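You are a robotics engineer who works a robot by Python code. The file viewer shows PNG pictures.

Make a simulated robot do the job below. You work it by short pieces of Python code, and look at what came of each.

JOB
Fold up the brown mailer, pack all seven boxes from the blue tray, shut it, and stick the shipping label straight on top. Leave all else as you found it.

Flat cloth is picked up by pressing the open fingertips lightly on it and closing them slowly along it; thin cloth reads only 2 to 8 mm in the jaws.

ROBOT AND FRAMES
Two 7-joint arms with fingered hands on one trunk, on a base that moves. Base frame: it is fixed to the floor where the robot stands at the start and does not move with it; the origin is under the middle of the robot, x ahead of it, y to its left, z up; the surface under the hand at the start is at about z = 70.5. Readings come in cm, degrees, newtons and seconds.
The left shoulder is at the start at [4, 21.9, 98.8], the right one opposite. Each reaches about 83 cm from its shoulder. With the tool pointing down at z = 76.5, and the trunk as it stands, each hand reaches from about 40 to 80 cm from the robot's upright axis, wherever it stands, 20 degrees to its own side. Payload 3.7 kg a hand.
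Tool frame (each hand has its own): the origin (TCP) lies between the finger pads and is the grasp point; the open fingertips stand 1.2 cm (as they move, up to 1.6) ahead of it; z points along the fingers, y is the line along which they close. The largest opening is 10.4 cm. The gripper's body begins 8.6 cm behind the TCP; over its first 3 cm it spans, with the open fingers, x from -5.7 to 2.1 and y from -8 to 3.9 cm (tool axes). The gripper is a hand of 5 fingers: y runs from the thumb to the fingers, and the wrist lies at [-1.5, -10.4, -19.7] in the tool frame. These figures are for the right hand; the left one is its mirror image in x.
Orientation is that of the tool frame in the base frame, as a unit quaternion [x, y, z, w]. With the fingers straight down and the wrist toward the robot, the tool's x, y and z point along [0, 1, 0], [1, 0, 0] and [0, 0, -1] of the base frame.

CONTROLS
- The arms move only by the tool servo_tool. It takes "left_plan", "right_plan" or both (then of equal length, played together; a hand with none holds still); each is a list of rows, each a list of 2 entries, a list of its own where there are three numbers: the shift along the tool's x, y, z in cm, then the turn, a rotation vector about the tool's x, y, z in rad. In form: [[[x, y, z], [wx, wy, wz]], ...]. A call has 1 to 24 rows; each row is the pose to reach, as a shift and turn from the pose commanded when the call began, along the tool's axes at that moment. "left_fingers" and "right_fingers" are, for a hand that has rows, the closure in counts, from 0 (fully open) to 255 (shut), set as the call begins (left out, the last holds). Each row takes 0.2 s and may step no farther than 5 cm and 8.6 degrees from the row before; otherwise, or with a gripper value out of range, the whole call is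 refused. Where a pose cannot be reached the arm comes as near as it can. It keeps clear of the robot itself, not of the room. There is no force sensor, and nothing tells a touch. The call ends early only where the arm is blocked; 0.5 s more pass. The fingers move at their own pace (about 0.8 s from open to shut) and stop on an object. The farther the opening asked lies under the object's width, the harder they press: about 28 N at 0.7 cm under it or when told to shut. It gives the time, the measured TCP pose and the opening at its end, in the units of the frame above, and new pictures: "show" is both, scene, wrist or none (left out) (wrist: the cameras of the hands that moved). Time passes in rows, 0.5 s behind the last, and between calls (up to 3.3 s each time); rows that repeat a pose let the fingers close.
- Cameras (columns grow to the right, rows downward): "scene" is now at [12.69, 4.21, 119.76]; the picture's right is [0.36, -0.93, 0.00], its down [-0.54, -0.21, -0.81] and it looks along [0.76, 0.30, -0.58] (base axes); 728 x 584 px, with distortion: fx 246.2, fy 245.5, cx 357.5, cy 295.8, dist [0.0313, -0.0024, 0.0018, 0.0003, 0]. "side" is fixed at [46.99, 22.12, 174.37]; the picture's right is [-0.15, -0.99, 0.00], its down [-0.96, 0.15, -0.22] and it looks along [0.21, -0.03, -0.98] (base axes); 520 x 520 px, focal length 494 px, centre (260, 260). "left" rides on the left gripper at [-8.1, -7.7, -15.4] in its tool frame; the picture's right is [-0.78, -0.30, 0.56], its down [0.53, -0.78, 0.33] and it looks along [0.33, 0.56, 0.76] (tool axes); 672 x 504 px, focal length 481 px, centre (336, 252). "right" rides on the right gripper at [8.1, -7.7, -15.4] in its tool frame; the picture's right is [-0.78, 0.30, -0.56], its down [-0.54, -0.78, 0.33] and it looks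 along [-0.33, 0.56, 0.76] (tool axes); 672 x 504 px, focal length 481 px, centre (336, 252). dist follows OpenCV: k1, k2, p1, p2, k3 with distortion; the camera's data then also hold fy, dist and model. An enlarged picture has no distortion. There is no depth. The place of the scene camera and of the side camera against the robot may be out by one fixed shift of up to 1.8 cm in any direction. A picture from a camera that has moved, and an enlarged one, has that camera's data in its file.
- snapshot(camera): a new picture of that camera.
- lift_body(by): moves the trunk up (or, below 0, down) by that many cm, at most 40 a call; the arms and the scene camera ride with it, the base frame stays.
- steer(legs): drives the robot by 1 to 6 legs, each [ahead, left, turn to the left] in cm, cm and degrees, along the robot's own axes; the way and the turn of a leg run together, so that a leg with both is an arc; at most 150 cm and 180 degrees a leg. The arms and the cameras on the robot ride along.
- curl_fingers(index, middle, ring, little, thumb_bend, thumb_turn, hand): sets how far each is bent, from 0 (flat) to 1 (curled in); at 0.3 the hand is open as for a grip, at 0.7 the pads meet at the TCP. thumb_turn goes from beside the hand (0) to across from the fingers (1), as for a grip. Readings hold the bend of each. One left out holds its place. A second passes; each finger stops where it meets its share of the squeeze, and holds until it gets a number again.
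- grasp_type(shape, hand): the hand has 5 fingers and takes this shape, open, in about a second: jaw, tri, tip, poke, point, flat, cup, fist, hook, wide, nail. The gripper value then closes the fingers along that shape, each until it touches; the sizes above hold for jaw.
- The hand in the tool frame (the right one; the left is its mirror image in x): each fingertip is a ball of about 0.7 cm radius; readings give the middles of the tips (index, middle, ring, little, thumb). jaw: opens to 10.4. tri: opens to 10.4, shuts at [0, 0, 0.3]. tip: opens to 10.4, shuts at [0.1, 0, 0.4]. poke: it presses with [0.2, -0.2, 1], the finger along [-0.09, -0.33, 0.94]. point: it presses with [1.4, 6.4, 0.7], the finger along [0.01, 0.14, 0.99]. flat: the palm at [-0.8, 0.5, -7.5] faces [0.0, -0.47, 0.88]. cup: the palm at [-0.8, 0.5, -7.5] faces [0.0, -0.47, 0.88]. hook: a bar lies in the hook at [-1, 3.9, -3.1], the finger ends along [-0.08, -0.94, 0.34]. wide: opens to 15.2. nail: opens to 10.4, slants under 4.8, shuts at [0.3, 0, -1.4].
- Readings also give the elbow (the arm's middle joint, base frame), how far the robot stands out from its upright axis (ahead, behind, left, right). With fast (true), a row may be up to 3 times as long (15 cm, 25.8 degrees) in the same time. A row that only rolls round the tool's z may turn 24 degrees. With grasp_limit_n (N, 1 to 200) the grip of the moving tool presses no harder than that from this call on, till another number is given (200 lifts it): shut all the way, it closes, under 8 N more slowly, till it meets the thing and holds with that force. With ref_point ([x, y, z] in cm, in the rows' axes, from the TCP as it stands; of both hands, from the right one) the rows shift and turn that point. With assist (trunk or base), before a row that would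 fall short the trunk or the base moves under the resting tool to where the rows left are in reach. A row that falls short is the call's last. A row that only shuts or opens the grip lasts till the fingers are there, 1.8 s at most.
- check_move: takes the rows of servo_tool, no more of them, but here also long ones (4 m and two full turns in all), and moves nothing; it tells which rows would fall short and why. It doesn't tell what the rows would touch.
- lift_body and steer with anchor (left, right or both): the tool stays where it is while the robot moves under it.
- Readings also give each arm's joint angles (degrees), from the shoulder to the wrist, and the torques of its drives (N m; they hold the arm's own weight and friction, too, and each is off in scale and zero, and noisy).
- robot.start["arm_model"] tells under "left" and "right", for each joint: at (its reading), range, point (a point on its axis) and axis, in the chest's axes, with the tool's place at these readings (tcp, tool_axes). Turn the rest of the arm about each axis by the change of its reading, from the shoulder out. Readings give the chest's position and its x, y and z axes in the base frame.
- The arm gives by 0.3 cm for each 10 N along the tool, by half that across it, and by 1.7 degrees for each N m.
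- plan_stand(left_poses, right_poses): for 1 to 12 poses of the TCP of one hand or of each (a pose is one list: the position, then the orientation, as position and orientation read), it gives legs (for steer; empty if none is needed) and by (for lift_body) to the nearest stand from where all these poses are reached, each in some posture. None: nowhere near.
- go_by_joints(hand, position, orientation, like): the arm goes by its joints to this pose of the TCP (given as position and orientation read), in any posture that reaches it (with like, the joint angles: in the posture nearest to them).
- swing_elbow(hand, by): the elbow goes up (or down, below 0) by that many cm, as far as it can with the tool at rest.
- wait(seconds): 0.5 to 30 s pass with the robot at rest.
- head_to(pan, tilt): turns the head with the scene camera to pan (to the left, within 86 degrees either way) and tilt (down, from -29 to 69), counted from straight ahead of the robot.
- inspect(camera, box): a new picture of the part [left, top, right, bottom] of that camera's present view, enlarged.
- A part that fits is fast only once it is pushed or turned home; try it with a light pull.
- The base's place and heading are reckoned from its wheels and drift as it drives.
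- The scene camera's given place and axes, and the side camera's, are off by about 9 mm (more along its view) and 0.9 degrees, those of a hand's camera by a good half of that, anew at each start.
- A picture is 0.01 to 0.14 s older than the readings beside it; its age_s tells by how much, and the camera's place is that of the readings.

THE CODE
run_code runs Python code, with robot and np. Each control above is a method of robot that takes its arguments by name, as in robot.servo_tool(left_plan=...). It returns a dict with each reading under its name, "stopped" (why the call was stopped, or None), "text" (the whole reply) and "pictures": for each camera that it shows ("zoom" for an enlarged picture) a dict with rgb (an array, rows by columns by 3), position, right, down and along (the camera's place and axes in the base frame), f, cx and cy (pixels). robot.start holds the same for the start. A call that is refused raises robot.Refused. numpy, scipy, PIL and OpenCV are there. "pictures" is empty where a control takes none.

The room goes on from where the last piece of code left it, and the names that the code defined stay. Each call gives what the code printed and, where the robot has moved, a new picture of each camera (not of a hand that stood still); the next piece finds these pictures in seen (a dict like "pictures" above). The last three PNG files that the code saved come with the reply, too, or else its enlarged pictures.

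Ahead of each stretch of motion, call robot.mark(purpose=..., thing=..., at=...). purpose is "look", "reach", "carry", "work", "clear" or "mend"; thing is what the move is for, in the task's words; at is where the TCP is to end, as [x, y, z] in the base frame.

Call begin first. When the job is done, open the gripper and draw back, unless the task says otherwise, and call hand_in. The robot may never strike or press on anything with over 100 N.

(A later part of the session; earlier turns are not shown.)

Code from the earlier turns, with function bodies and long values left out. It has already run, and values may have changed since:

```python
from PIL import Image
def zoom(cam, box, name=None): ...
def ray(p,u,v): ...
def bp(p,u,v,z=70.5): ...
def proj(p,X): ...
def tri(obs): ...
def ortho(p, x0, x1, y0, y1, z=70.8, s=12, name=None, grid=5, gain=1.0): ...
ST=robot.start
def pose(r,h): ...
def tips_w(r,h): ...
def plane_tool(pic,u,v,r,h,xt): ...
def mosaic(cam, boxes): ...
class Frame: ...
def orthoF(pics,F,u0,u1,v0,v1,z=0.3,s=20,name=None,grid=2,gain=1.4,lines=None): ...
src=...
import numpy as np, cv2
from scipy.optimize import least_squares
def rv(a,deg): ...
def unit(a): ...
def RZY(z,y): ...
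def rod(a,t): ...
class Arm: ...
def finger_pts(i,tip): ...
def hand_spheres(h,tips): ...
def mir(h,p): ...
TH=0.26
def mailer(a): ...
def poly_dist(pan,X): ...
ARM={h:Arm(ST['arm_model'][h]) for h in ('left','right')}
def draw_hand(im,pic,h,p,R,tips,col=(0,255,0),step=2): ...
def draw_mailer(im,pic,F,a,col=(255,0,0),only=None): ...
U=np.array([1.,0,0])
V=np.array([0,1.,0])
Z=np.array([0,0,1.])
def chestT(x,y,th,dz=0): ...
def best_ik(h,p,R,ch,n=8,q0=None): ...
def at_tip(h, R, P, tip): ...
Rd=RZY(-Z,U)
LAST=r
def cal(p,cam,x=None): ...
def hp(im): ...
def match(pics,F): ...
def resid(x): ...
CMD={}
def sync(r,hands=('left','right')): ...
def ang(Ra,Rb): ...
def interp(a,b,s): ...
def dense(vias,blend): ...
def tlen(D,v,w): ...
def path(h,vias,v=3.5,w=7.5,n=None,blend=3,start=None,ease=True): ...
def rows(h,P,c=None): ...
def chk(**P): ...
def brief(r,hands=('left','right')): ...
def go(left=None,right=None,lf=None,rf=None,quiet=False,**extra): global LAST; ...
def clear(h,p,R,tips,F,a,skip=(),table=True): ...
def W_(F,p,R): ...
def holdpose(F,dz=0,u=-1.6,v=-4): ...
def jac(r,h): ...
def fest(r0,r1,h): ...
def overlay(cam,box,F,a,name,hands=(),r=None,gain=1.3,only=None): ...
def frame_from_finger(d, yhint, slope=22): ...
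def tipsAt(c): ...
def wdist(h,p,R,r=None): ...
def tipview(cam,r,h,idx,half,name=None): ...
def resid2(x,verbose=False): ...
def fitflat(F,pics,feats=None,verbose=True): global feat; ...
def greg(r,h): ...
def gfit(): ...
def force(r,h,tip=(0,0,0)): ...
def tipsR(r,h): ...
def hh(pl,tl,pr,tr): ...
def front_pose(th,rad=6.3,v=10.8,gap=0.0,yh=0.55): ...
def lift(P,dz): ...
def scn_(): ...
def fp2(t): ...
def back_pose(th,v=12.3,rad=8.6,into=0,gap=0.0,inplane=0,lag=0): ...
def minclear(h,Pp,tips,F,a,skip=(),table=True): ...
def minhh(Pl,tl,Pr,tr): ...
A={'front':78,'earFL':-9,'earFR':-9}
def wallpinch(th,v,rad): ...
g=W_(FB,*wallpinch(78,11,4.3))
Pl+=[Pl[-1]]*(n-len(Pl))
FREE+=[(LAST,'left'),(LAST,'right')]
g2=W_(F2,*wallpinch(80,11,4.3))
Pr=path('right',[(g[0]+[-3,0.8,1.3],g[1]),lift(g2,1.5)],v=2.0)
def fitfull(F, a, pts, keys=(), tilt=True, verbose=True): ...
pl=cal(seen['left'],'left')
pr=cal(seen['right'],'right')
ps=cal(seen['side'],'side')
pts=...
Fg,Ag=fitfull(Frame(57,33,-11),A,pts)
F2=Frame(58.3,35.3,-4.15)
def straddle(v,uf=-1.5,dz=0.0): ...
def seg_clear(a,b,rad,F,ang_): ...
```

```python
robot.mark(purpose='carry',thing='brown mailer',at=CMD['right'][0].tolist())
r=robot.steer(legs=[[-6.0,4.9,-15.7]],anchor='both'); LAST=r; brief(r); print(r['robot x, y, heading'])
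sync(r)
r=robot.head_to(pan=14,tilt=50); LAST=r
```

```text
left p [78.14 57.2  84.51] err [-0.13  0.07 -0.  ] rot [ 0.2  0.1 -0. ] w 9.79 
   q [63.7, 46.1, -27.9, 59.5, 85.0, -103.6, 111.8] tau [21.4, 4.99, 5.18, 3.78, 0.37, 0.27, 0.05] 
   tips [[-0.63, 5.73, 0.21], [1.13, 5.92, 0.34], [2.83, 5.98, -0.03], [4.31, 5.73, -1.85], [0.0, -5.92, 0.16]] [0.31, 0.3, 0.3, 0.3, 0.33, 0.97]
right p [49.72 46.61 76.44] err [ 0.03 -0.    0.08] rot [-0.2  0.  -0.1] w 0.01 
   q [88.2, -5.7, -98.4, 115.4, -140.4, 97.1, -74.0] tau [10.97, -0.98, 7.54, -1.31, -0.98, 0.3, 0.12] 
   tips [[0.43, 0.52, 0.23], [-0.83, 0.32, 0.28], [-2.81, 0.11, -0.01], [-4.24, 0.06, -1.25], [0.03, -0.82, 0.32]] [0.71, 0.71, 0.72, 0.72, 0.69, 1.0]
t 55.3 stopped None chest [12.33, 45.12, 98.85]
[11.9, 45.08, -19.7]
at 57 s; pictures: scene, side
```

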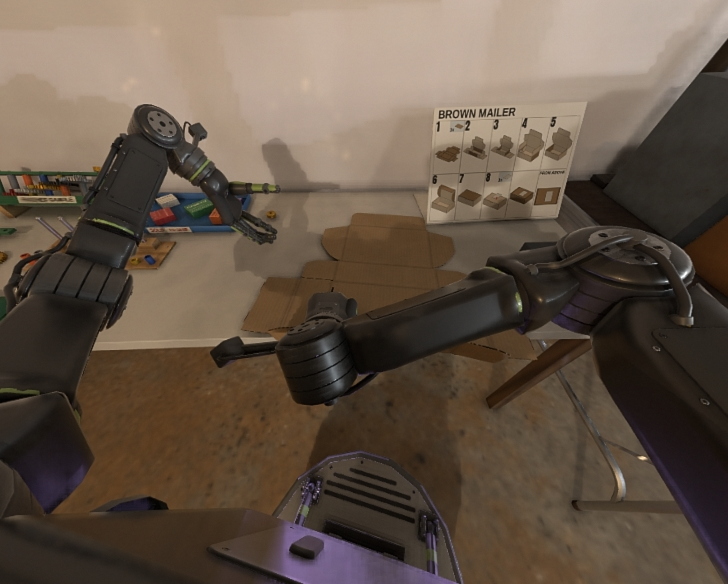

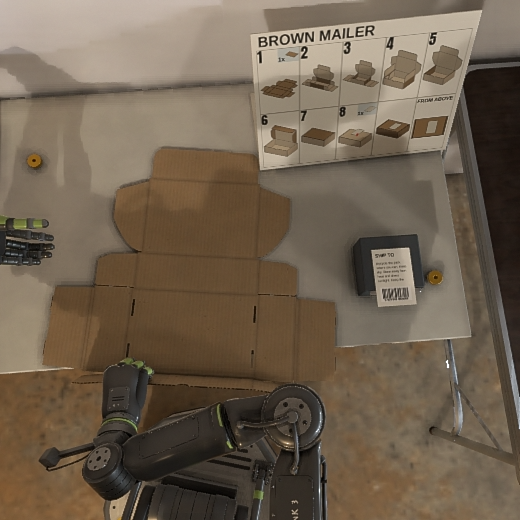

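```python
c=CMD['right']
Rn=F2.R@rv(U,4.5)@rv(V,7)@F2.R.T@rv(Z,8.5)@c[1]
gl=(F2.w([-8.6,11,11.3]),Rn)
Pr=path('right',[(c[0]+[0,0.2,1.0],rv(Z,5)@c[1]),gl],v=1.3,w=2.0)
robot.mark(purpose='carry',thing='brown mailer',at=gl[0].tolist())
r=go(right=Pr)
robot.mark(purpose='reach',thing='brown mailer back wall',at=W_(F2,*back_pose(0,gap=-3))[0].tolist())
r=robot.curl_fingers(thumb_turn=0.0,thumb_bend=0.05,hand='left'); LAST=r; brief(r,['left'])
```

```text
TEXT: ["right joints allow a turn about the tool's z of: [90.0, -60.0]"]
right p [50.35 46.92 81.72] err [-0.17  0.03 -0.08] rot [ 0.   0.  -0.1] w 0.01 
   q [91.0, 1.4, -86.4, 115.0, -128.5, 87.9, -88.5] tau [11.67, -1.44, 7.66, -1.44, -0.98, -0.13, 0.01] 
   tips [[0.55, 0.62, 0.35], [-1.3, 0.12, 0.26], [-2.84, -0.12, -0.05], [-4.24, 0.06, -1.25], [0.02, -0.8, 0.4]] [0.7, 0.71, 0.72, 0.72, 0.7, 1.0]
t 59.0 stopped None chest [12.27, 45.02, 98.44]
left p [78.15 57.17 84.52] err [ 0.01 -0.03  0.01] rot [0. 0. 0.] w 12.51 
   q [64.3, 46.1, -27.9, 59.5, 85.1, -104.1, 112.0] tau [21.28, 4.85, 5.13, 3.94, 0.39, 0.24, 0.02] 
   tips [[-0.63, 5.73, 0.21], [1.13, 5.92, 0.34], [2.83, 5.98, -0.03], [4.31, 5.73, -1.85], [-4.22, -7.78, -1.43]] [0.31, 0.3, 0.3, 0.3, 0.0, 0.75]
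t 60.4 stopped None chest [12.28, 45.01, 98.44]
at 60 s; pictures: scene, right, left, side
```

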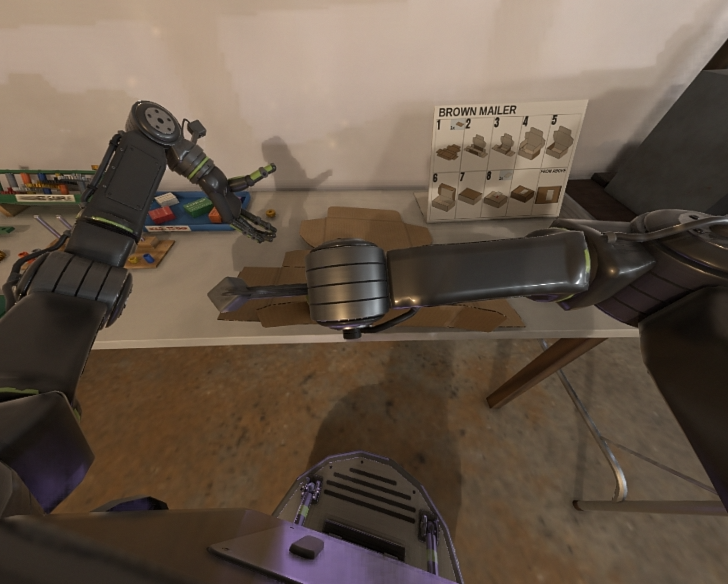

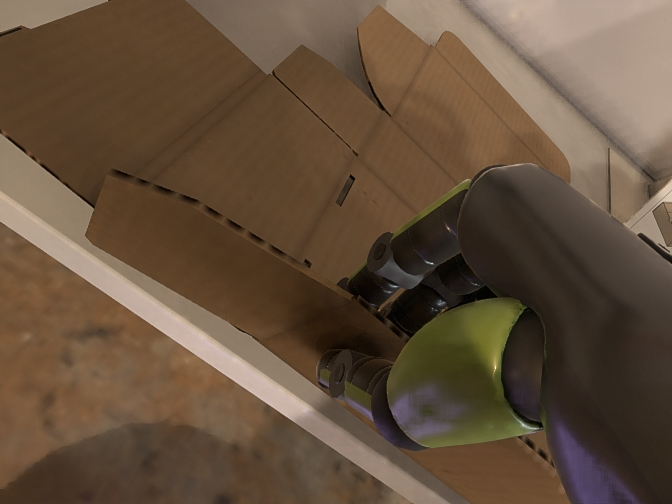

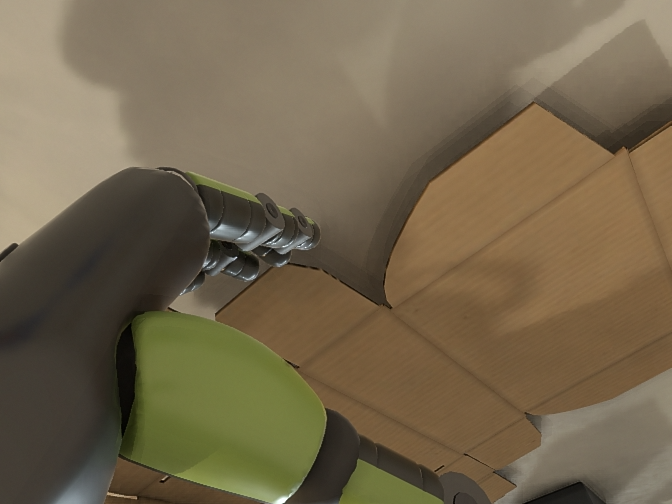

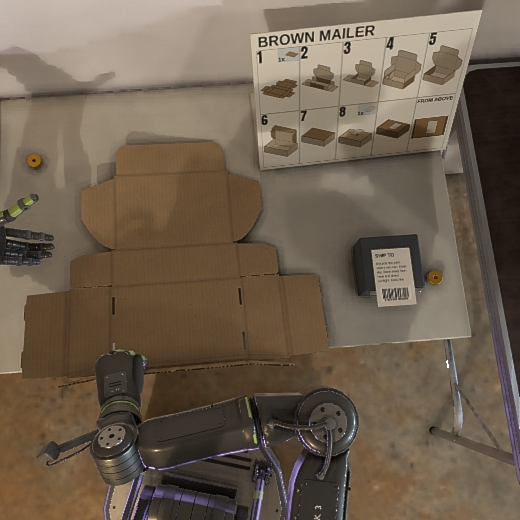

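```python
c=robot.check_move(left_plan=[[[0,0,0],[0,0,0]]]); print(c['text']); print(tips_w(LAST,'left'))
pl=cal(robot.snapshot(camera='left')['pictures']['left'],'left'); pr=cal(seen['right'],'right'); ps=cal(seen['side'],'side')
pts=[(pl,'lid',(16.6,12.5),(388,306)),(pl,'base',(8.8,13.2),(298,366)),(pl,'wingL',(30.5,19.2),(535,101)),(pl,'lid',(33.5,12.25),(624,149)),(pl,'lid',(16.6,-12.5),(527,413)),
(pr,'base',(8.8,13.2),(356,154)),(pr,'lid',(16.6,12.5),(388,115)),(pr,'wingL',(30.5,19.2),(380,6)),(pr,'sideL',(8.75,21.25),(273,73)),(pr,'base',(4.65,12.72),(346,191)),
(ps,'innerL',(-8.15,29.45),(21,377)),(ps,'innerL',(8.15,29.45),(24,295)),(ps,'innerR',(8.15,-29.45),(322,272)),(ps,'innerR',(-8.15,-29.45),(329,347)),(ps,'wingR',(30.5,-19.2),(260,181))]
Fg,Ag=fitfull(F2,A,pts)
print(mailer(Ag)['earBL']['P'],mailer(Ag)['back']['P'],mailer(Ag)['tuck']['P'])
Image.fromarray(pl['rgb']).save('a.png')
```

```text
every row is in reach
left fingertips at the last pose, as now bent (base frame): [[78.7, 58.7, 79.1], [77.0, 58.7, 78.9], [75.4, 59.3, 78.9], [74.0, 61.1, 79.8], [82.2, 55.8, 92.5]]
[[78.89 58.71 79.01]
 [77.12 58.78 78.79]
 [75.46 59.27 78.85]
 [74.1  61.02 79.66]
 [82.29 55.79 92.35]]
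{'x': 58.33, 'y': 35.77, 'th': -3.68, 'z': 4.81, 'roll': 5.25, 'pitch': 5.38} res [0.27 0.12 0.28 0.33 0.19 0.22 0.31 0.29 0.04 0.03 0.57 0.71 1.07 0.61
 0.38]
[[ 8.92 13.06  5.3 ]
 [ 8.92 21.23  6.05]
 [14.75 21.28  5.5 ]
 [15.99 18.65  5.14]
 [16.29 13.12  4.61]] [[  8.62 -12.93   2.94]
 [  8.62  13.06   5.33]
 [ 16.49  13.13   4.59]
 [ 16.49 -12.86   2.2 ]] [[ 33.51 -11.47   0.71]
 [ 33.51  12.03   2.88]
 [ 38.64  12.07   2.39]
 [ 40.13  11.49   2.2 ]
 [ 40.73  10.     2.01]
 [ 40.73  -9.32   0.23]
 [ 40.13 -10.82   0.15]
 [ 38.64 -11.43   0.23]]
at 60 s; pictures: scene, side, a.png
```

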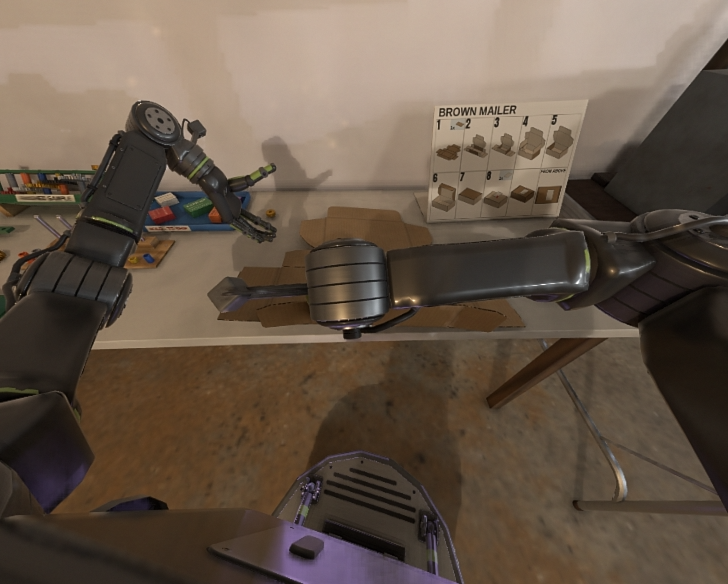

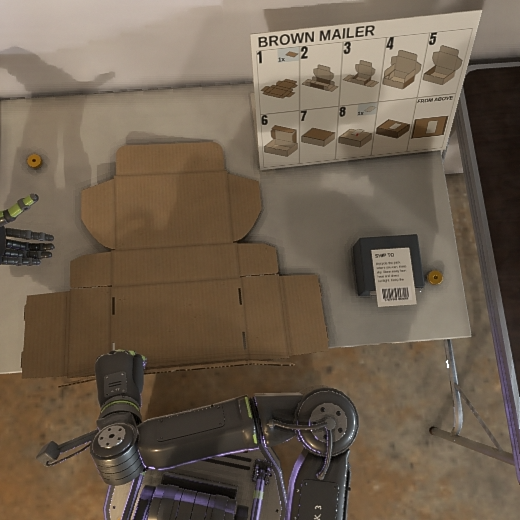

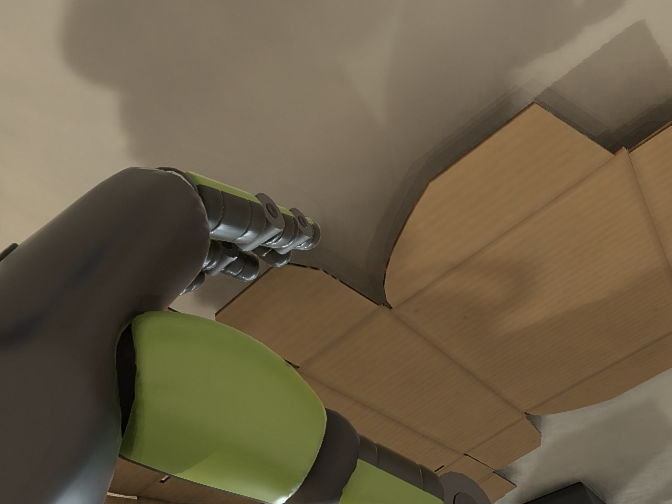

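```python
r=robot.curl_fingers(thumb_turn=0.0,thumb_bend=0.35,hand='left'); LAST=r; brief(r,['left']); print(r['text'][-300:])
```

```text
left p [78.15 57.17 84.52] err [ 0.01 -0.03  0.01] rot [0. 0. 0.] w 11.44 
   q [64.3, 46.1, -27.9, 59.5, 85.1, -104.1, 112.0] tau [21.39, 5.16, 5.18, 3.86, 0.37, 0.25, -0.01] 
   tips [[-0.63, 5.73, 0.21], [1.13, 5.92, 0.34], [2.83, 5.98, -0.03], [4.31, 5.73, -1.85], [-7.84, -4.56, -2.56]] [0.31, 0.3, 0.3, 0.3, 0.33, 0.5]
t 61.7 stopped None chest [12.28, 45.01, 98.44]
38.49, 13.4, 98.9]
trunk travel left (down, up): [-22.1, 25.0]
robot x, y, heading: [11.91, 45.06, -19.6]
stands out: [66.4, 42.9, 53.6, 27.4]
chest position: [12.28, 45.01, 98.44]
chest axes: [[0.9412, -0.3379, -0.0018], [0.3379, 0.9412, -0.0022], [0.0024, 0.0015, 1.0]]
head pan, tilt: [14.1, 50.1]
at 62 s; pictures: scene, left, side
```

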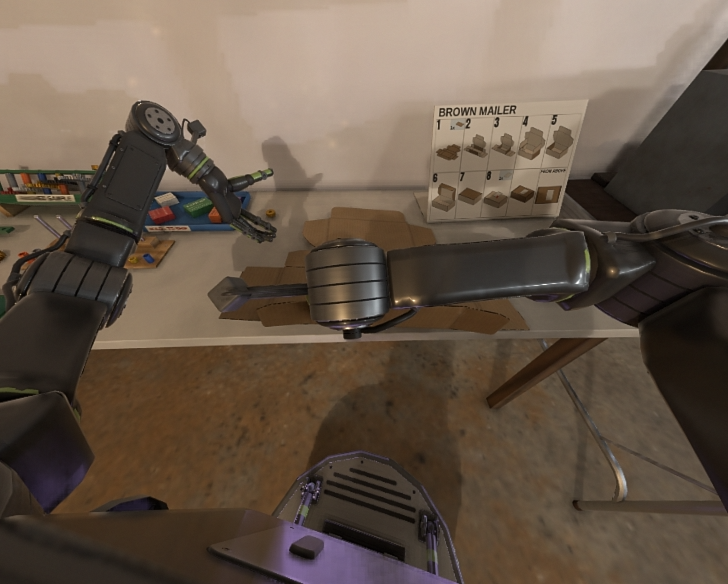

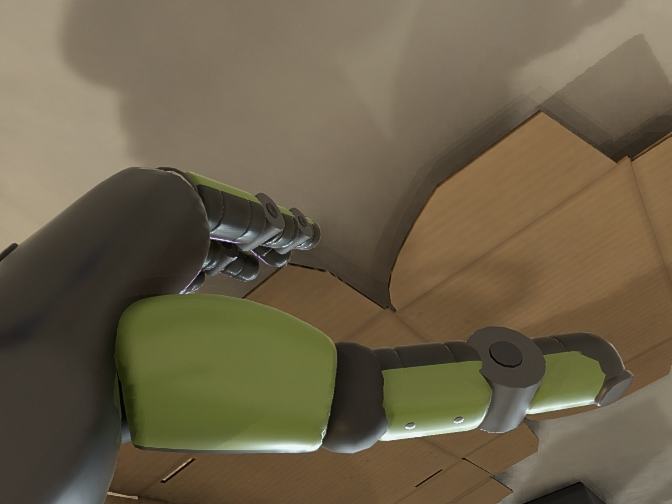

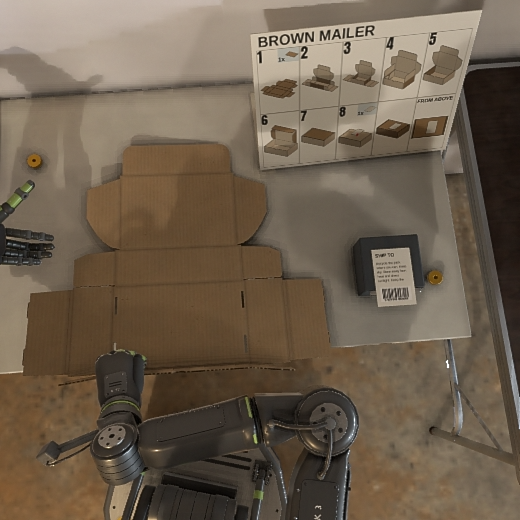

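```python
r=robot.grasp_type(shape='flat',hand='left'); LAST=r; brief(r,['left'])
FLAT=tipsR(r,'left')
p=cal(zoom('scene',[130,90,300,260]),'scene'); im=np.clip(255*(p['rgb']/255.)**0.7,0,255).astype(np.uint8); draw_hand(im,p,'left',*pose(r,'left'),FLAT,step=4); Image.fromarray(im).save('a.png')
```

```text
left p [78.15 57.17 84.51] err [ 0.01 -0.03  0.  ] rot [0.  0.1 0.1] w 0.02 
   q [64.3, 46.1, -27.9, 59.5, 85.1, -104.1, 112.0] tau [21.42, 4.95, 5.04, 4.06, 0.31, 0.14, 0.01] 
   tips [[-1.06, 9.29, -1.96], [1.11, 10.29, -1.57], [3.18, 9.47, -2.12], [5.32, 7.3, -3.19], [-4.9, 5.31, -4.71]] [0.02, 0.03, 0.03, 0.04, 0.34, 0.06]
t 62.6 stopped None chest [12.28, 45.01, 98.44]
at 63 s; pictures: scene, left, side, a.png
```

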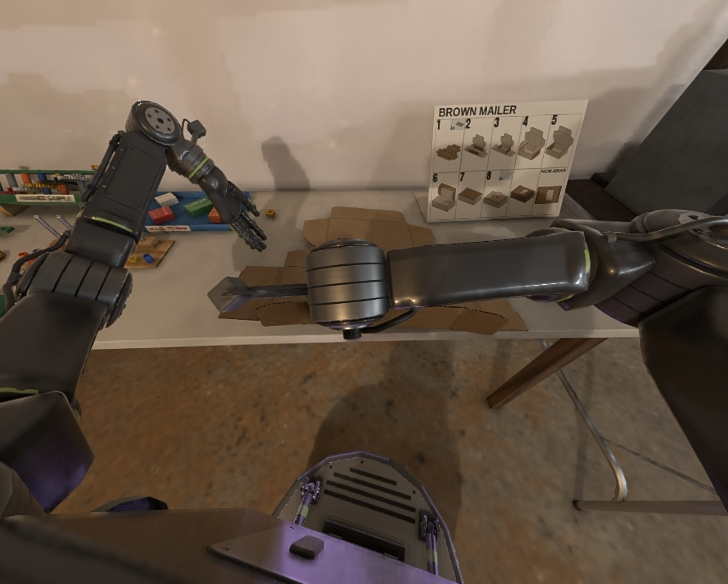

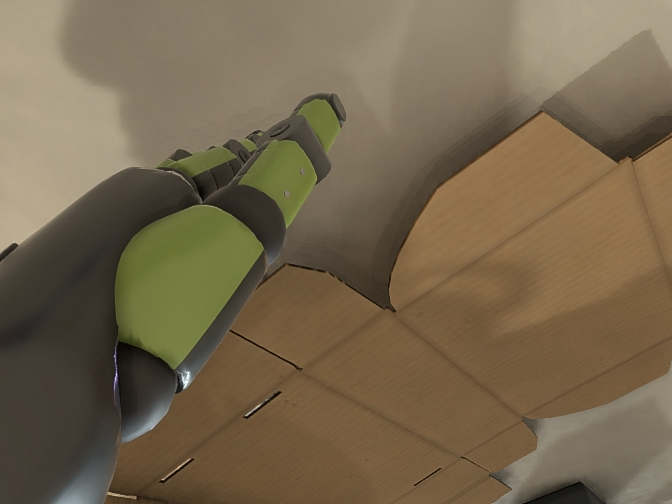

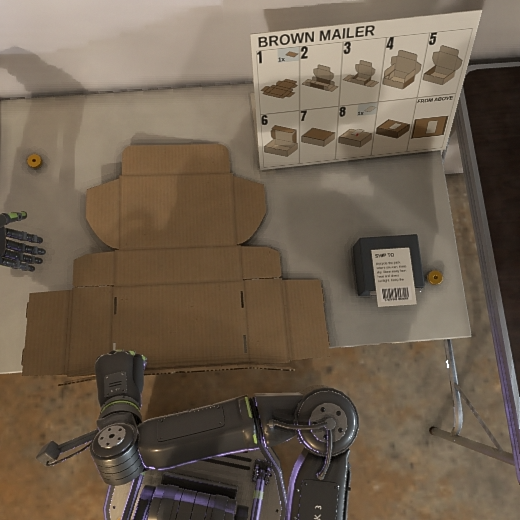

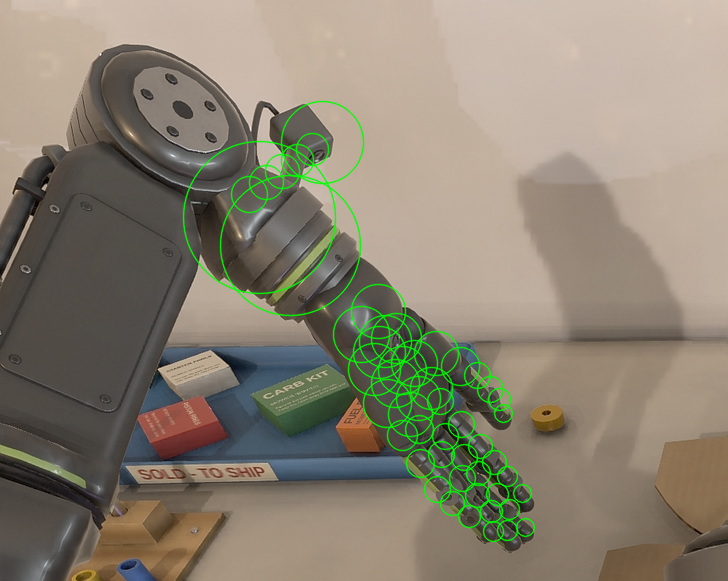

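```python
src=src.replace("C+=[(w+ax*6.2,w+ax*4,3.9,4.2,'flange'),(w,w,5.2,5.2,'wrist')]","C+=[(w+ax*6.8,w+ax*4,3.6,3.8,'flange'),(w,w,5.8,5.8,'wrist'),(w+ax*7,np.array([-1.5,-3.5,-11.3]),2.8,2.3,'heel')]").replace("-1.6*np.array([-0.33,0.56,0.76])","-2.0*np.array([-0.33,0.56,0.76])").replace("FL=np.array([9.4,9.5,9.5,8.4])","FL=np.array([9.2,9.9,9.5,8.2])")
exec(src); ARM={h:Arm(ST['arm_model'][h]) for h in ('left','right')}
pl=cal(seen['left'],'left'); pr=cal(robot.snapshot(camera='right')['pictures']['right'],'right'); ps=cal(seen['side'],'side')
pts=[(pl,'lid',(16.6,12.5),(392,310)),(pl,'base',(8.8,13.2),(301,369)),(pl,'wingL',(30.5,19.2),(542,111)),(pl,'lid',(33.5,12.25),(628,158)),(pl,'lid',(16.6,-12.5),(524,416)),
(ps,'innerL',(-8.15,29.45),(22,375)),(ps,'innerL',(8.15,29.45),(29,293)),(ps,'wingR',(30.5,-19.2),(266,184)),(ps,'base',(4.65,-12.72),(243,299)),(ps,'base',(4.65,12.72),(116,304))]
Fg,Ag=fitfull(Fg,A,pts)
def back_pose(th,v=12.3,rad=7.4,into=0,gap=0.0,inplane=0,lag=0):
    Rb=rv(-V,th); Rl=rv(-V,th-lag)
    d=Rl@(rv(U,-into)@rv(Z,-inplane)@(-V))
    R=frame_from_finger(d,Rl@(-Z),48)
    P=np.array([8.65,v,0.13])+Rb@np.array([rad,0,-0.85-gap])
    return at_tip('left',R,P,FLAT[1]),R
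Fi=Frame(58.3,35.6,-4.3)
Ai=dict(Ag); Ai['t']=np.array([0,0,5.9]); Ai['R']=rv(U,7)@rv(V,6.3)
ins=[back_pose(0,v=24,into=-30,gap=-3.2,lag=5),back_pose(0,v=18.5,into=-18,gap=-2.7,lag=5),back_pose(0,v=12.3,into=-12,gap=-2.9,lag=3)]
for P in ins:
    P=W_(Fi,*P); print(round(wdist('left',*P),1),Fi.l(P[0]+P[1]@[1.5,-10.4,-19.7]),clear('left',*P,FLAT,Fi,Ai))
def bp2(th): return back_pose(th,v=np.interp(th,[30,90],[12.3,10.5]),into=np.interp(th,[30,60,100],[-6,6,14]),inplane=np.interp(th,[30,60,100,140],[10,16,8,5]))
HS=W_(Fi,*straddle(11))
for th in (30,45,60,90,115,135,145):
    P=W_(Fi,*bp2(th)); print(th,round(wdist('left',*P),1),Fi.l(P[0]+P[1]@[1.5,-10.4,-19.7]),clear('left',*P,FLAT,Fi,dict(A,back=th)),hh(P,FLAT,HS,tipsAt(86)))
for f in (78,90,100): print(f,clear('right',*HS,tipsAt(86),Fi,dict(A,front=f,back=130)))
```

```text
{'x': 57.94, 'y': 35.6, 'th': -5.41, 'z': 4.78, 'roll': 5.61, 'pitch': 5.85} res [0.36 0.22 0.24 0.14 0.16 0.28 0.14 0.59 0.22 0.28]
59.3 [16.89 47.64 16.54] {'table': (1.78, 'middle')}
59.2 [16.43 44.55 10.83] {'table': (1.28, 'middle'), 'earBL': (2.33, 'little')}
58.1 [15.98 39.13  8.27] {'wingL': (0.05, 'thumb'), 'earBL': (1.21, 'palm'), 'table': (1.48, 'middle'), 'lid': (2.14, 'index'), 'back': (2.48, 'middle')}
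30 59.8 [17.68 39.27  8.06] {'earBL': (-1.01, 'ringP'), 'wingL': (-0.94, 'indexM'), 'back': (-0.11, 'middle'), 'lid': (-0.11, 'index'), 'table': (1.23, 'littleM')} (11.8, 'little', 'indexM')
45 59.9 [18.33 38.74  9.13] {'earBL': (-0.78, 'little'), 'wingL': (-0.68, 'thumb'), 'lid': (-0.35, 'index'), 'back': (-0.09, 'ring'), 'table': (2.01, 'littleM')} (11.4, 'little', 'indexM')
60 59.5 [18.77 37.84 11.17] {'wingL': (-0.82, 'thumb'), 'earBL': (-0.44, 'little'), 'lid': (-0.26, 'index'), 'back': (-0.02, 'ring')} (11.0, 'little', 'indexM')
90 55.4 [14.77 37.14 11.94] {'wingL': (-0.99, 'thumbP'), 'lid': (-0.15, 'index'), 'earBL': (-0.08, 'little'), 'back': (0.02, 'middle')} (8.1, 'middle', 'middleP')
115 51.5 [10.72 37.13 12.48] {'wingL': (-0.67, 'thumbP'), 'lid': (-0.11, 'index'), 'back': (0.02, 'middle'), 'earBL': (0.04, 'little')} (4.8, 'index', 'middleP')
135 48.1 [ 6.89 37.2  11.95] {'wingL': (-0.64, 'thumbP'), 'lid': (-0.11, 'index'), 'back': (0.02, 'middle'), 'earBL': (0.04, 'little'), 'sideL': (2.29, 'little'), 'base': (2.43, 'little')} (1.6, 'index', 'middleP')
145 46.6 [ 5.02 37.21 11.36] {'wingL': (-0.62, 'thumbP'), 'lid': (-0.11, 'index'), 'back': (0.02, 'middle'), 'earBL': (0.04, 'little'), 'sideL': (1.9, 'little'), 'base': (2.05, 'little'), 'table': (2.16, 'little')} (0.3, 'index', 'middleP')
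78 {'front': (-1.06, 'thumbP'), 'tuck': (-0.56, 'wrist'), 'base': (-0.0, 'middle'), 'table': (0.26, 'middle'), 'earFL': (0.58, 'thumbMC'), 'sideL': (1.14, 'index'), 'lid': (1.47, 'palm'), 'wingL': (1.7, 'palm')}
90 {'front': (-1.14, 'thumbMC'), 'tuck': (-0.56, 'wrist'), 'base': (-0.0, 'middle'), 'table': (0.26, 'middle'), 'earFL': (0.38, 'thumbMC'), 'sideL': (1.14, 'index'), 'lid': (1.47, 'palm'), 'wingL': (1.7, 'palm')}
100 {'tuck': (-0.56, 'wrist'), 'front': (-0.02, 'thumbMC'), 'base': (-0.0, 'middle'), 'table': (0.26, 'middle'), 'earFL': (0.85, 'thumbMC'), 'sideL': (1.14, 'index'), 'lid': (1.47, 'palm'), 'wingL': (1.7, 'palm')}
at 63 s; pictures: none, as the robot has not moved
```

```python
c=CMD['right']
gl2=(c[0]+[0.2,0.1,1.8],Fi.R@rv(U,1.5)@rv(V,1)@Fi.R.T@rv(Z,1.2)@c[1])
Pl=path('left',[W_(Fi,*P) for P in ins],v=1.8,w=5,blend=3)
print(len(Pl),minclear('left',Pl,FLAT,Fi,Ai))
Pr=path('right',[gl2],n=4)
c=chk(left=Pl)
if 'every row' in c['text']:
    robot.mark(purpose='reach',thing='brown mailer back wall',at=Pl[-1][0].tolist())
    r=go(left=Pl,right=Pr)
    overlay('scene',[180,170,460,380],Fi,Ai,'a.png',['left']);
```

```text
14 {'wingL': (0.05, 'thumb', 13), 'earBL': (1.21, 'palm', 13), 'table': (1.33, 'middle', 10), 'lid': (2.14, 'index', 13), 'back': (2.48, 'middle', 13)}
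every row is in reach
left fingertips at the last pose, as now bent (base frame): [[77.4, 47.4, 73.2], [75.1, 46.7, 72.8], [73.1, 47.7, 73.2], [71.3, 50.0, 74.5], [81.6, 51.7, 74.7]]
TEXT: ["left joints allow a turn about the tool's z of: [140.0, -10.0]", "right joints allow a turn about the tool's z of: [100.0, -60.0]"]
left p [77.18 51.43 82.  ] err [0.01 0.12 0.14] rot [ 0.1  0.2 -0.1] w 0.02 
   q [43.3, 31.4, -3.5, 45.0, 113.8, -94.2, 94.6] tau [21.86, 7.05, 3.25, 5.36, 0.91, 0.08, 0.0] 
   tips [[-1.24, 9.27, -2.09], [1.02, 10.51, -1.85], [3.27, 9.75, -2.39], [5.5, 7.31, -3.33], [-4.1, 5.54, -4.69]] [0.01, 0.0, 0.0, 0.02, 0.7, 0.0]
right p [50.67 47.03 83.59] err [-0.05  0.04 -0.01] rot [-0.1 -0.3  0.1] w 0.01 
   q [91.9, 2.4, -83.8, 114.3, -125.7, 86.4, -91.0] tau [12.24, -1.34, 7.53, -2.01, -0.86, -0.12, 0.05] 
   tips [[0.75, 0.64, 0.44], [-1.18, 0.3, 0.28], [-2.59, 0.05, -0.01], [-4.24, 0.06, -1.25], [0.0, -0.8, 0.3]] [0.7, 0.71, 0.72, 0.72, 0.69, 1.0]
t 65.7 stopped None chest [12.27, 44.98, 98.44]
at 66 s; pictures: scene, right, left, side, a.png
```

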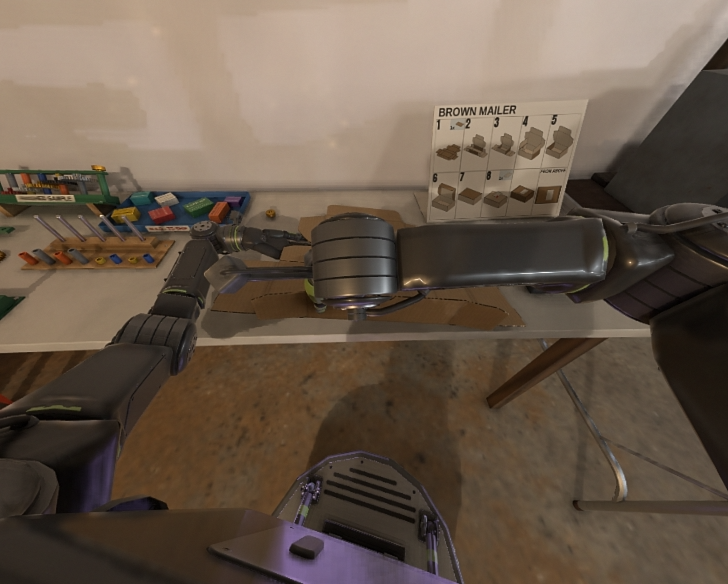

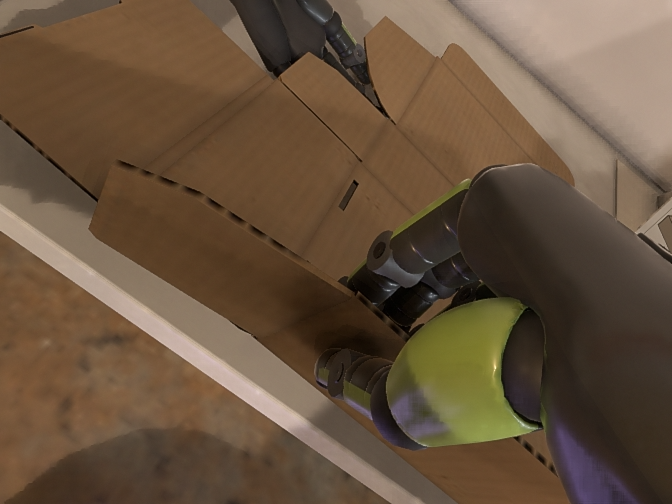

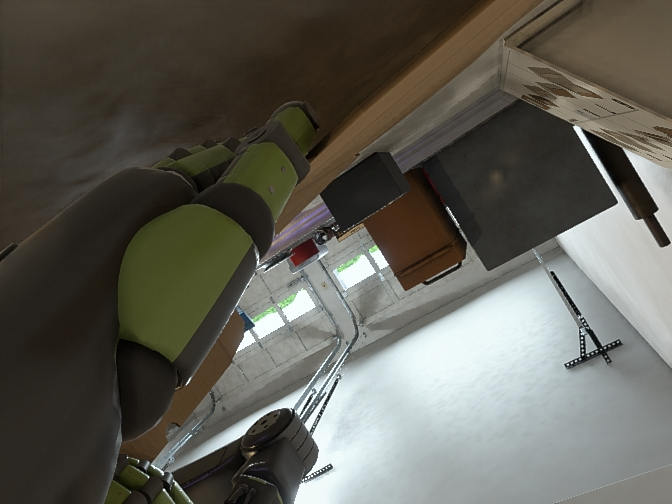

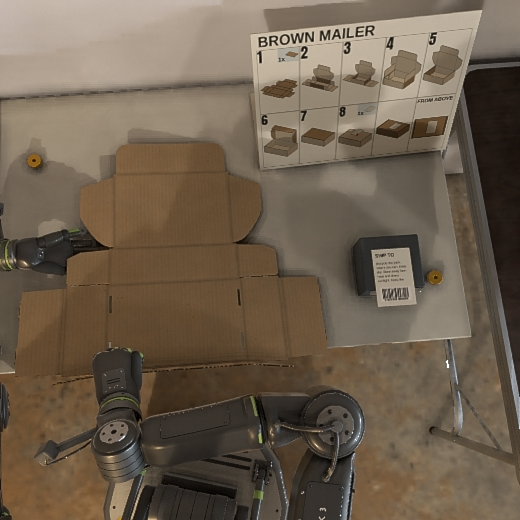

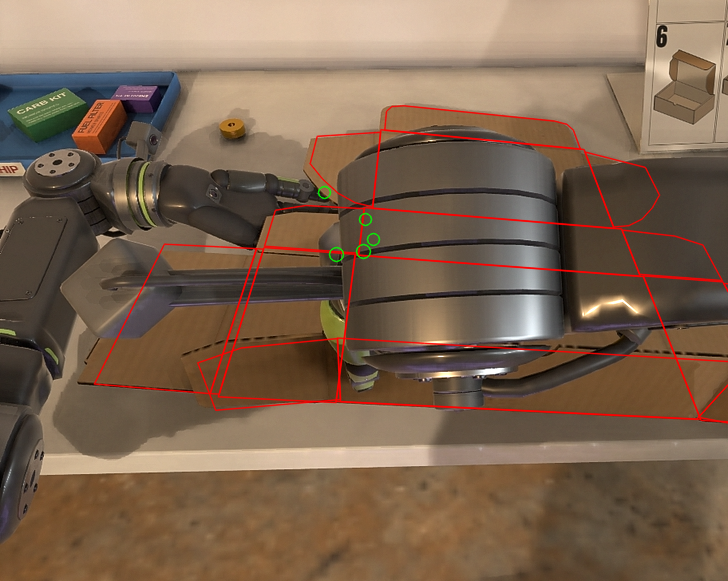

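```python
p_,R_=wallpinch(80,11,4.3)
gd=(Fi.w(p_+[0.2,0,0.1]),rv(Z,8)@Fi.R@R_)
robot.mark(purpose='carry',thing='brown mailer',at=gd[0].tolist())
r=go(right=path('right',[gd],v=1.6,w=3))
robot.mark(purpose='work',thing='brown mailer back wall',at=Fi.w([-8.3,11,1.0]).tolist())
r=robot.curl_fingers(index=0.27,middle=0.27,ring=0.27,little=0.3,hand='right'); LAST=r; brief(r,['right'])
overlay('side',[0,110,350,430],Fi,A,'a.png',['left','right']);
```

```text
TEXT: ["right joints allow a turn about the tool's z of: [70.0, -70.0]"]
right p [49.88 47.3  74.69] err [-0.07  0.04 -0.27] rot [-0.  -0.1  0.2] w 0.01 
   q [80.9, -2.5, -96.2, 116.2, -147.6, 93.3, -85.4] tau [10.32, -3.12, 7.4, -0.95, -0.74, 0.11, 0.17] 
   tips [[0.71, 0.5, 0.28], [-1.18, 0.3, 0.28], [-2.59, 0.05, -0.01], [-4.24, 0.06, -1.25], [0.0, -0.8, 0.3]] [0.71, 0.71, 0.72, 0.72, 0.69, 1.0]
t 68.3 stopped None chest [12.28, 45.02, 98.62]
right p [49.78 47.36 74.87] err [-0.17  0.1  -0.09] rot [ 0.4  0.  -0.2] w 3.87 
   q [80.8, -2.5, -96.1, 116.1, -147.8, 93.4, -84.9] tau [10.79, -2.98, 6.85, -0.98, -0.92, 0.06, 0.04] 
   tips [[0.93, 4.4, 0.72], [-1.09, 4.2, 0.99], [-3.01, 4.6, 0.66], [-4.74, 4.12, -1.26], [0.03, -0.9, 0.19]] [0.38, 0.41, 0.38, 0.46, 0.68, 1.0]
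t 69.7 stopped None chest [12.28, 45.02, 98.62]
at 70 s; pictures: scene, right, side, a.png
```

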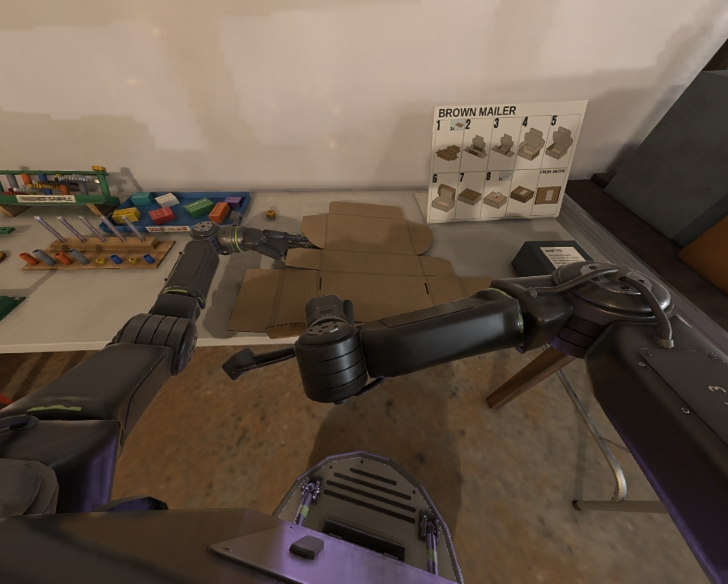

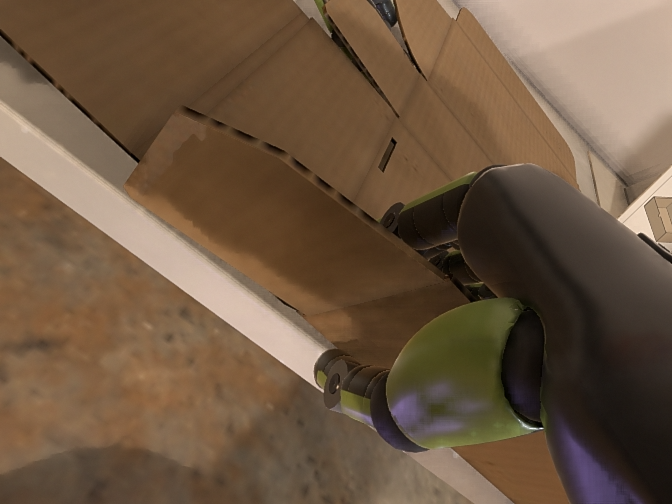

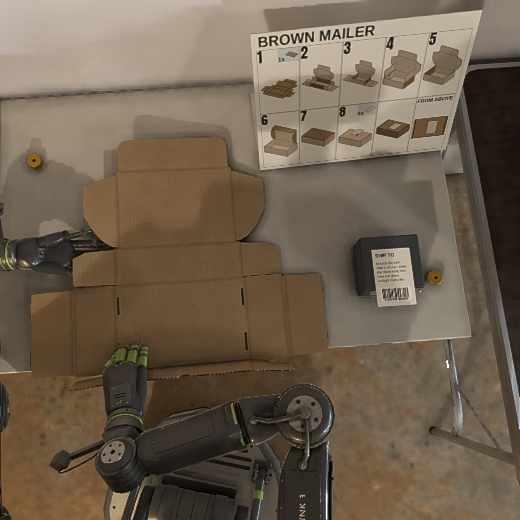

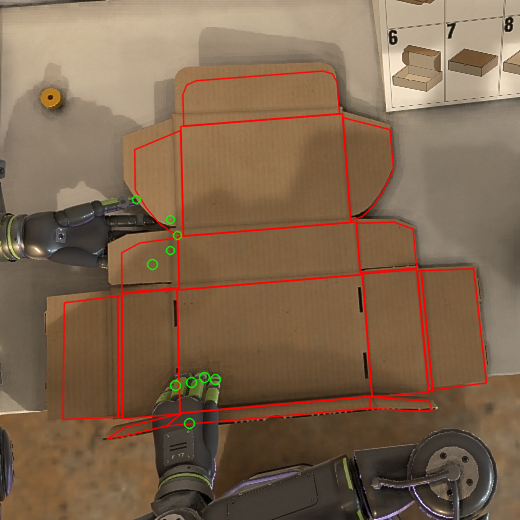

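```python
import re,ast
def tips_now(h):
    c=robot.check_move(**{h+'_plan':[[[0,0,0],[0,0,0]]]}); m=re.search(r'\(base frame\): (\[\[.*?\]\])',c['text'])
    Wt=np.array(ast.literal_eval(m.group(1))); return mir(h,(Wt-CMD[h][0])@CMD[h][1])
TR=tips_now('right'); print(TR)
if TR[1,1]>5.5:
    zt=TR[:2,2].max()
    HS=W_(Fi,[-8.7,10.8,0.26+0.7+zt-0.55],Rd)
    Pr=path('right',[lift(HS,1.5),HS],v=0.8,w=3,blend=0.5)
    Pl=path('left',[W_(Fi,*bp2(32))],n=len(Pr))
    print(len(Pr),minclear('left',Pl,FLAT,Fi,dict(A,back=60)))
    r=go(left=Pl,right=Pr); GP,_=gfit(); print(force(LAST,'right',TR[1])[0])
    overlay('side',[0,110,350,430],Fi,dict(A,back=32),'a.png',['left','right']);
```

```text
[[ 0.93  4.78  0.6 ]
 [-1.08  4.92  0.83]
 [-3.02  5.59  0.34]
 [-4.38  5.12 -1.57]
 [ 0.   -1.02  0.29]]
at 70 s; pictures: scene, side
```

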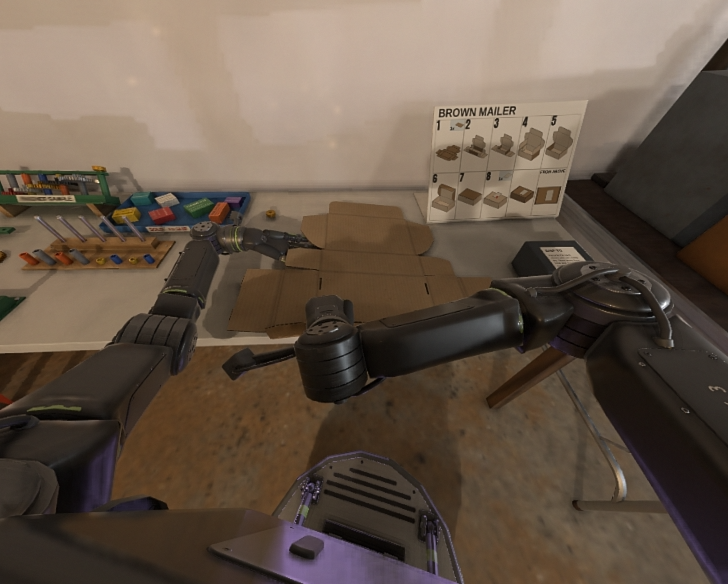

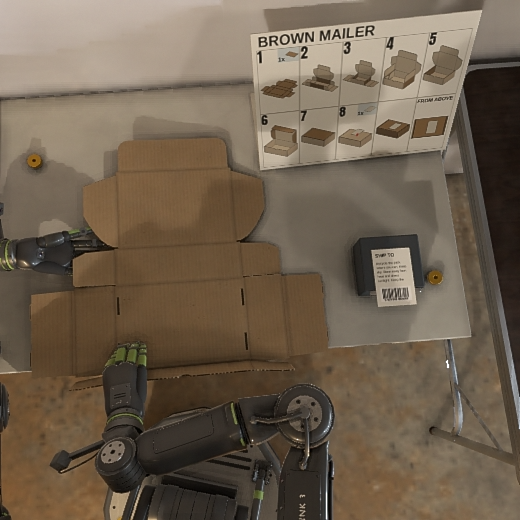

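```python
HS=W_(Fi,[-8.5,10.8,0.26+0.7+0.3-0.1],Rd)
Pr=path('right',[lift(HS,1.5),HS],v=0.8,w=3,blend=0.5)
Pl=path('left',[W_(Fi,*bp2(32))],n=len(Pr))
print(len(Pr),minclear('left',Pl,FLAT,Fi,dict(A,back=60)))
r=go(left=Pl,right=Pr); GP,_=gfit(); print(force(LAST,'right',tipsR(LAST,'right')[1])[0])
overlay('side',[0,110,350,430],Fi,dict(A,back=32),'a.png',['left','right']);
```

```text
8 {'earBL': (0.19, 'little', 0), 'table': (1.31, 'littleM', 6), 'back': (1.79, 'little', 0)}
TEXT: ["left joints allow a turn about the tool's z of: [90.0, -10.0]", "right joints allow a turn about the tool's z of: [60.0, -70.0]"]
left p [72.11 52.43 82.22] err [-0.13  0.03 -0.05] rot [ 0.5  0.1 -0. ] w 0.02 
   q [50.5, 29.9, -4.9, 32.7, 110.2, -108.9, 54.7] tau [25.33, 5.87, 3.26, 6.16, 1.53, -0.38, -0.19] 
   tips [[-1.05, 9.75, -2.46], [1.02, 10.75, -2.03], [3.27, 9.75, -2.39], [5.5, 7.44, -3.59], [-4.11, 5.71, -4.69]] [0.0, 0.0, 0.0, 0.0, 0.7, 0.0]
right p [50.7  46.96 72.12] err [ 0.07 -0.05  0.46] rot [-0.1 -1.8 -0.3] w 5.64 
   q [78.1, -4.9, -94.7, 107.2, -141.0, 94.6, -84.1] tau [6.59, -3.04, 3.49, -1.97, 0.61, -0.43, 0.1] 
   tips [[0.72, 6.26, 0.06], [-1.11, 6.4, 0.18], [-2.81, 6.33, -0.1], [-4.4, 5.73, -1.91], [0.06, -0.82, 0.21]] [0.27, 0.27, 0.27, 0.3, 0.69, 1.0]
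t 72.1 stopped None chest [12.3, 44.86, 98.63]
[-7.   -1.64 16.39]
at 72 s; pictures: scene, right, left, side, a.png
```

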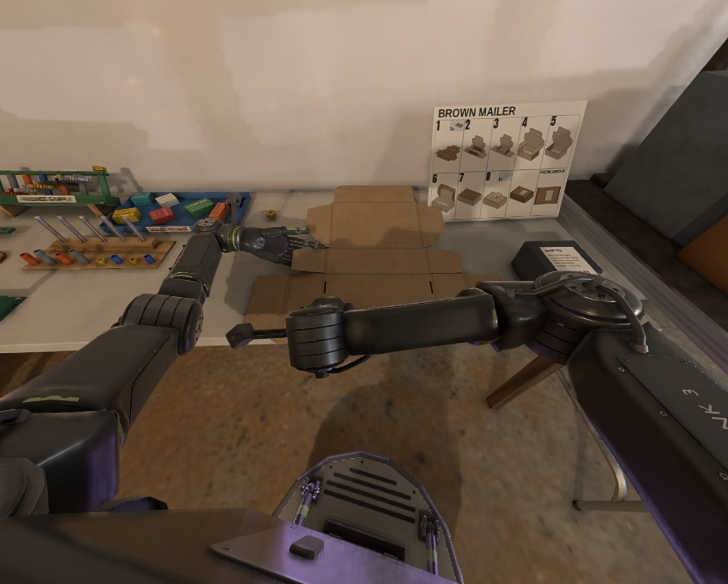

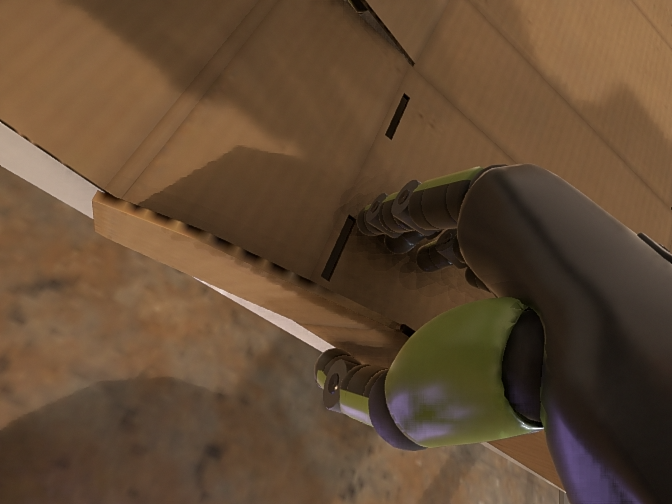

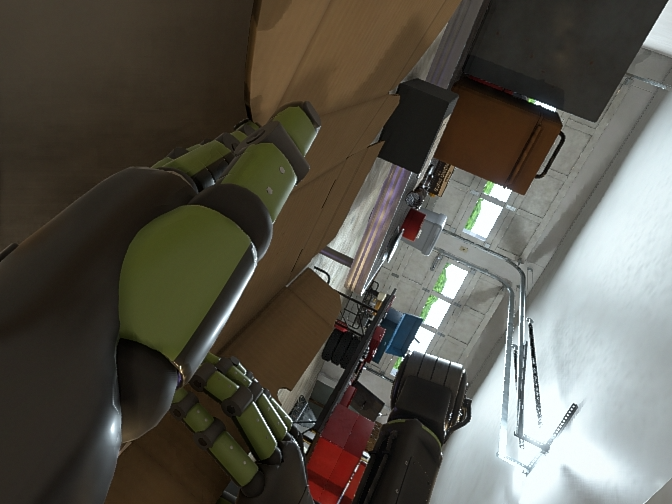

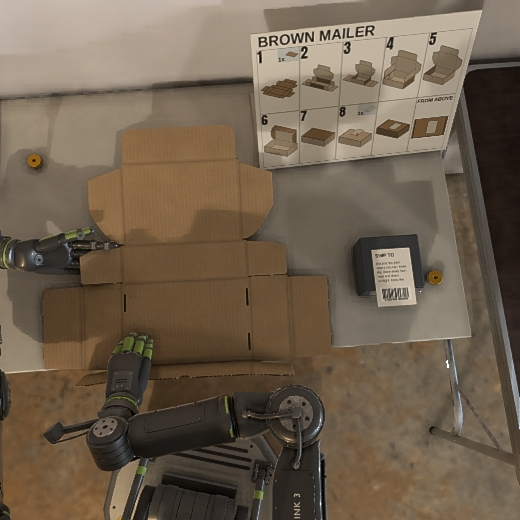

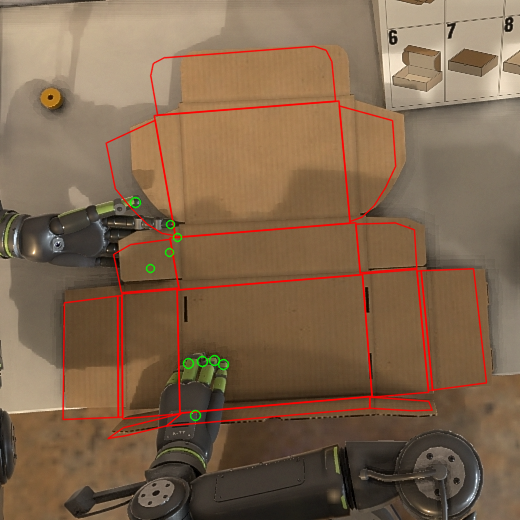

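```python
za=cal(zoom('side',[50,195,150,295],'a.png'),'side')
zb=cal(zoom('scene',[240,195,360,295],'b.png'),'scene')
pr=cal(seen['right'],'right'); ps=cal(seen['side'],'side'); pc=cal(seen['scene'],'scene')
pts=[(pr,'base',(8.8,13.2),(414,65)),(pr,'base',(4.65,12.72),(398,116)),(pr,'base',(-4.65,12.72),(338,247)),(ps,'base',(4.65,-12.72),(248,297)),(ps,'base',(4.65,12.72),(124,303)),(ps,'base',(-4.65,-12.72),(250,341)),
(ps,'innerL',(8.15,29.45),(43,290)),(ps,'innerL',(-8.15,29.45),(43,369)),(ps,'innerR',(8.15,-29.45),(326,275)),(ps,'wingR',(30.5,-19.2),(272,171)),(ps,'wingL',(30.5,19.2),(88,175)),(ps,'lid',(33.6,12.25),(121,165)),(pc,'lid',(33.6,12.25),(335,203)),(pc,'lid',(33.6,-12.25),(414,201)),(pc,'lid',(16.6,-12.5),(423,248)),(pc,'earBL',(8.95,21.25),(292,271)),(pc,'wingR',(30.5,-19.2),(443,209))]
Fg,Ag=fitfull(Fi,dict(A,back=18),pts,keys=('back','lid','earBL','wingL'))
print(Fg.l(tips_w(LAST,'left')),Fg.l(tips_w(LAST,'right')))
print(clear('left',*pose(LAST,'left'),tipsR(LAST,'left'),Fg,Ag))
```

```text
{'x': 58.67, 'y': 34.68, 'th': -6.21, 'z': 1.73, 'roll': -0.76, 'pitch': -6.43, 'back': 1.51, 'lid': 5.01, 'earBL': 0.37, 'wingL': 37.68} res [0.09 0.15 0.15 0.27 0.11 0.22 0.23 0.31 0.07 0.17 0.53 0.05 0.34 0.79
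 0.34 0.25 0.3 ]
[[16.39 14.38  4.27]
 [14.76 13.74  2.72]
 [12.73 15.02  2.07]
 [10.69 17.77  1.92]
 [18.73 18.19  7.54]] [[ -3.01  12.24   1.76]
 [ -2.82  10.42   1.64]
 [ -2.85   8.72   1.91]
 [ -3.46   7.11   3.7 ]
 [-10.06  11.39   1.38]]
{'earBL': (-0.98, 'ringM'), 'back': (0.2, 'middle'), 'wingL': (0.27, 'index'), 'table': (0.79, 'littleM'), 'sideL': (1.29, 'little'), 'lid': (1.34, 'index'), 'stripL': (2.43, 'littleM')}
at 72 s; pictures: a.png, b.png
```

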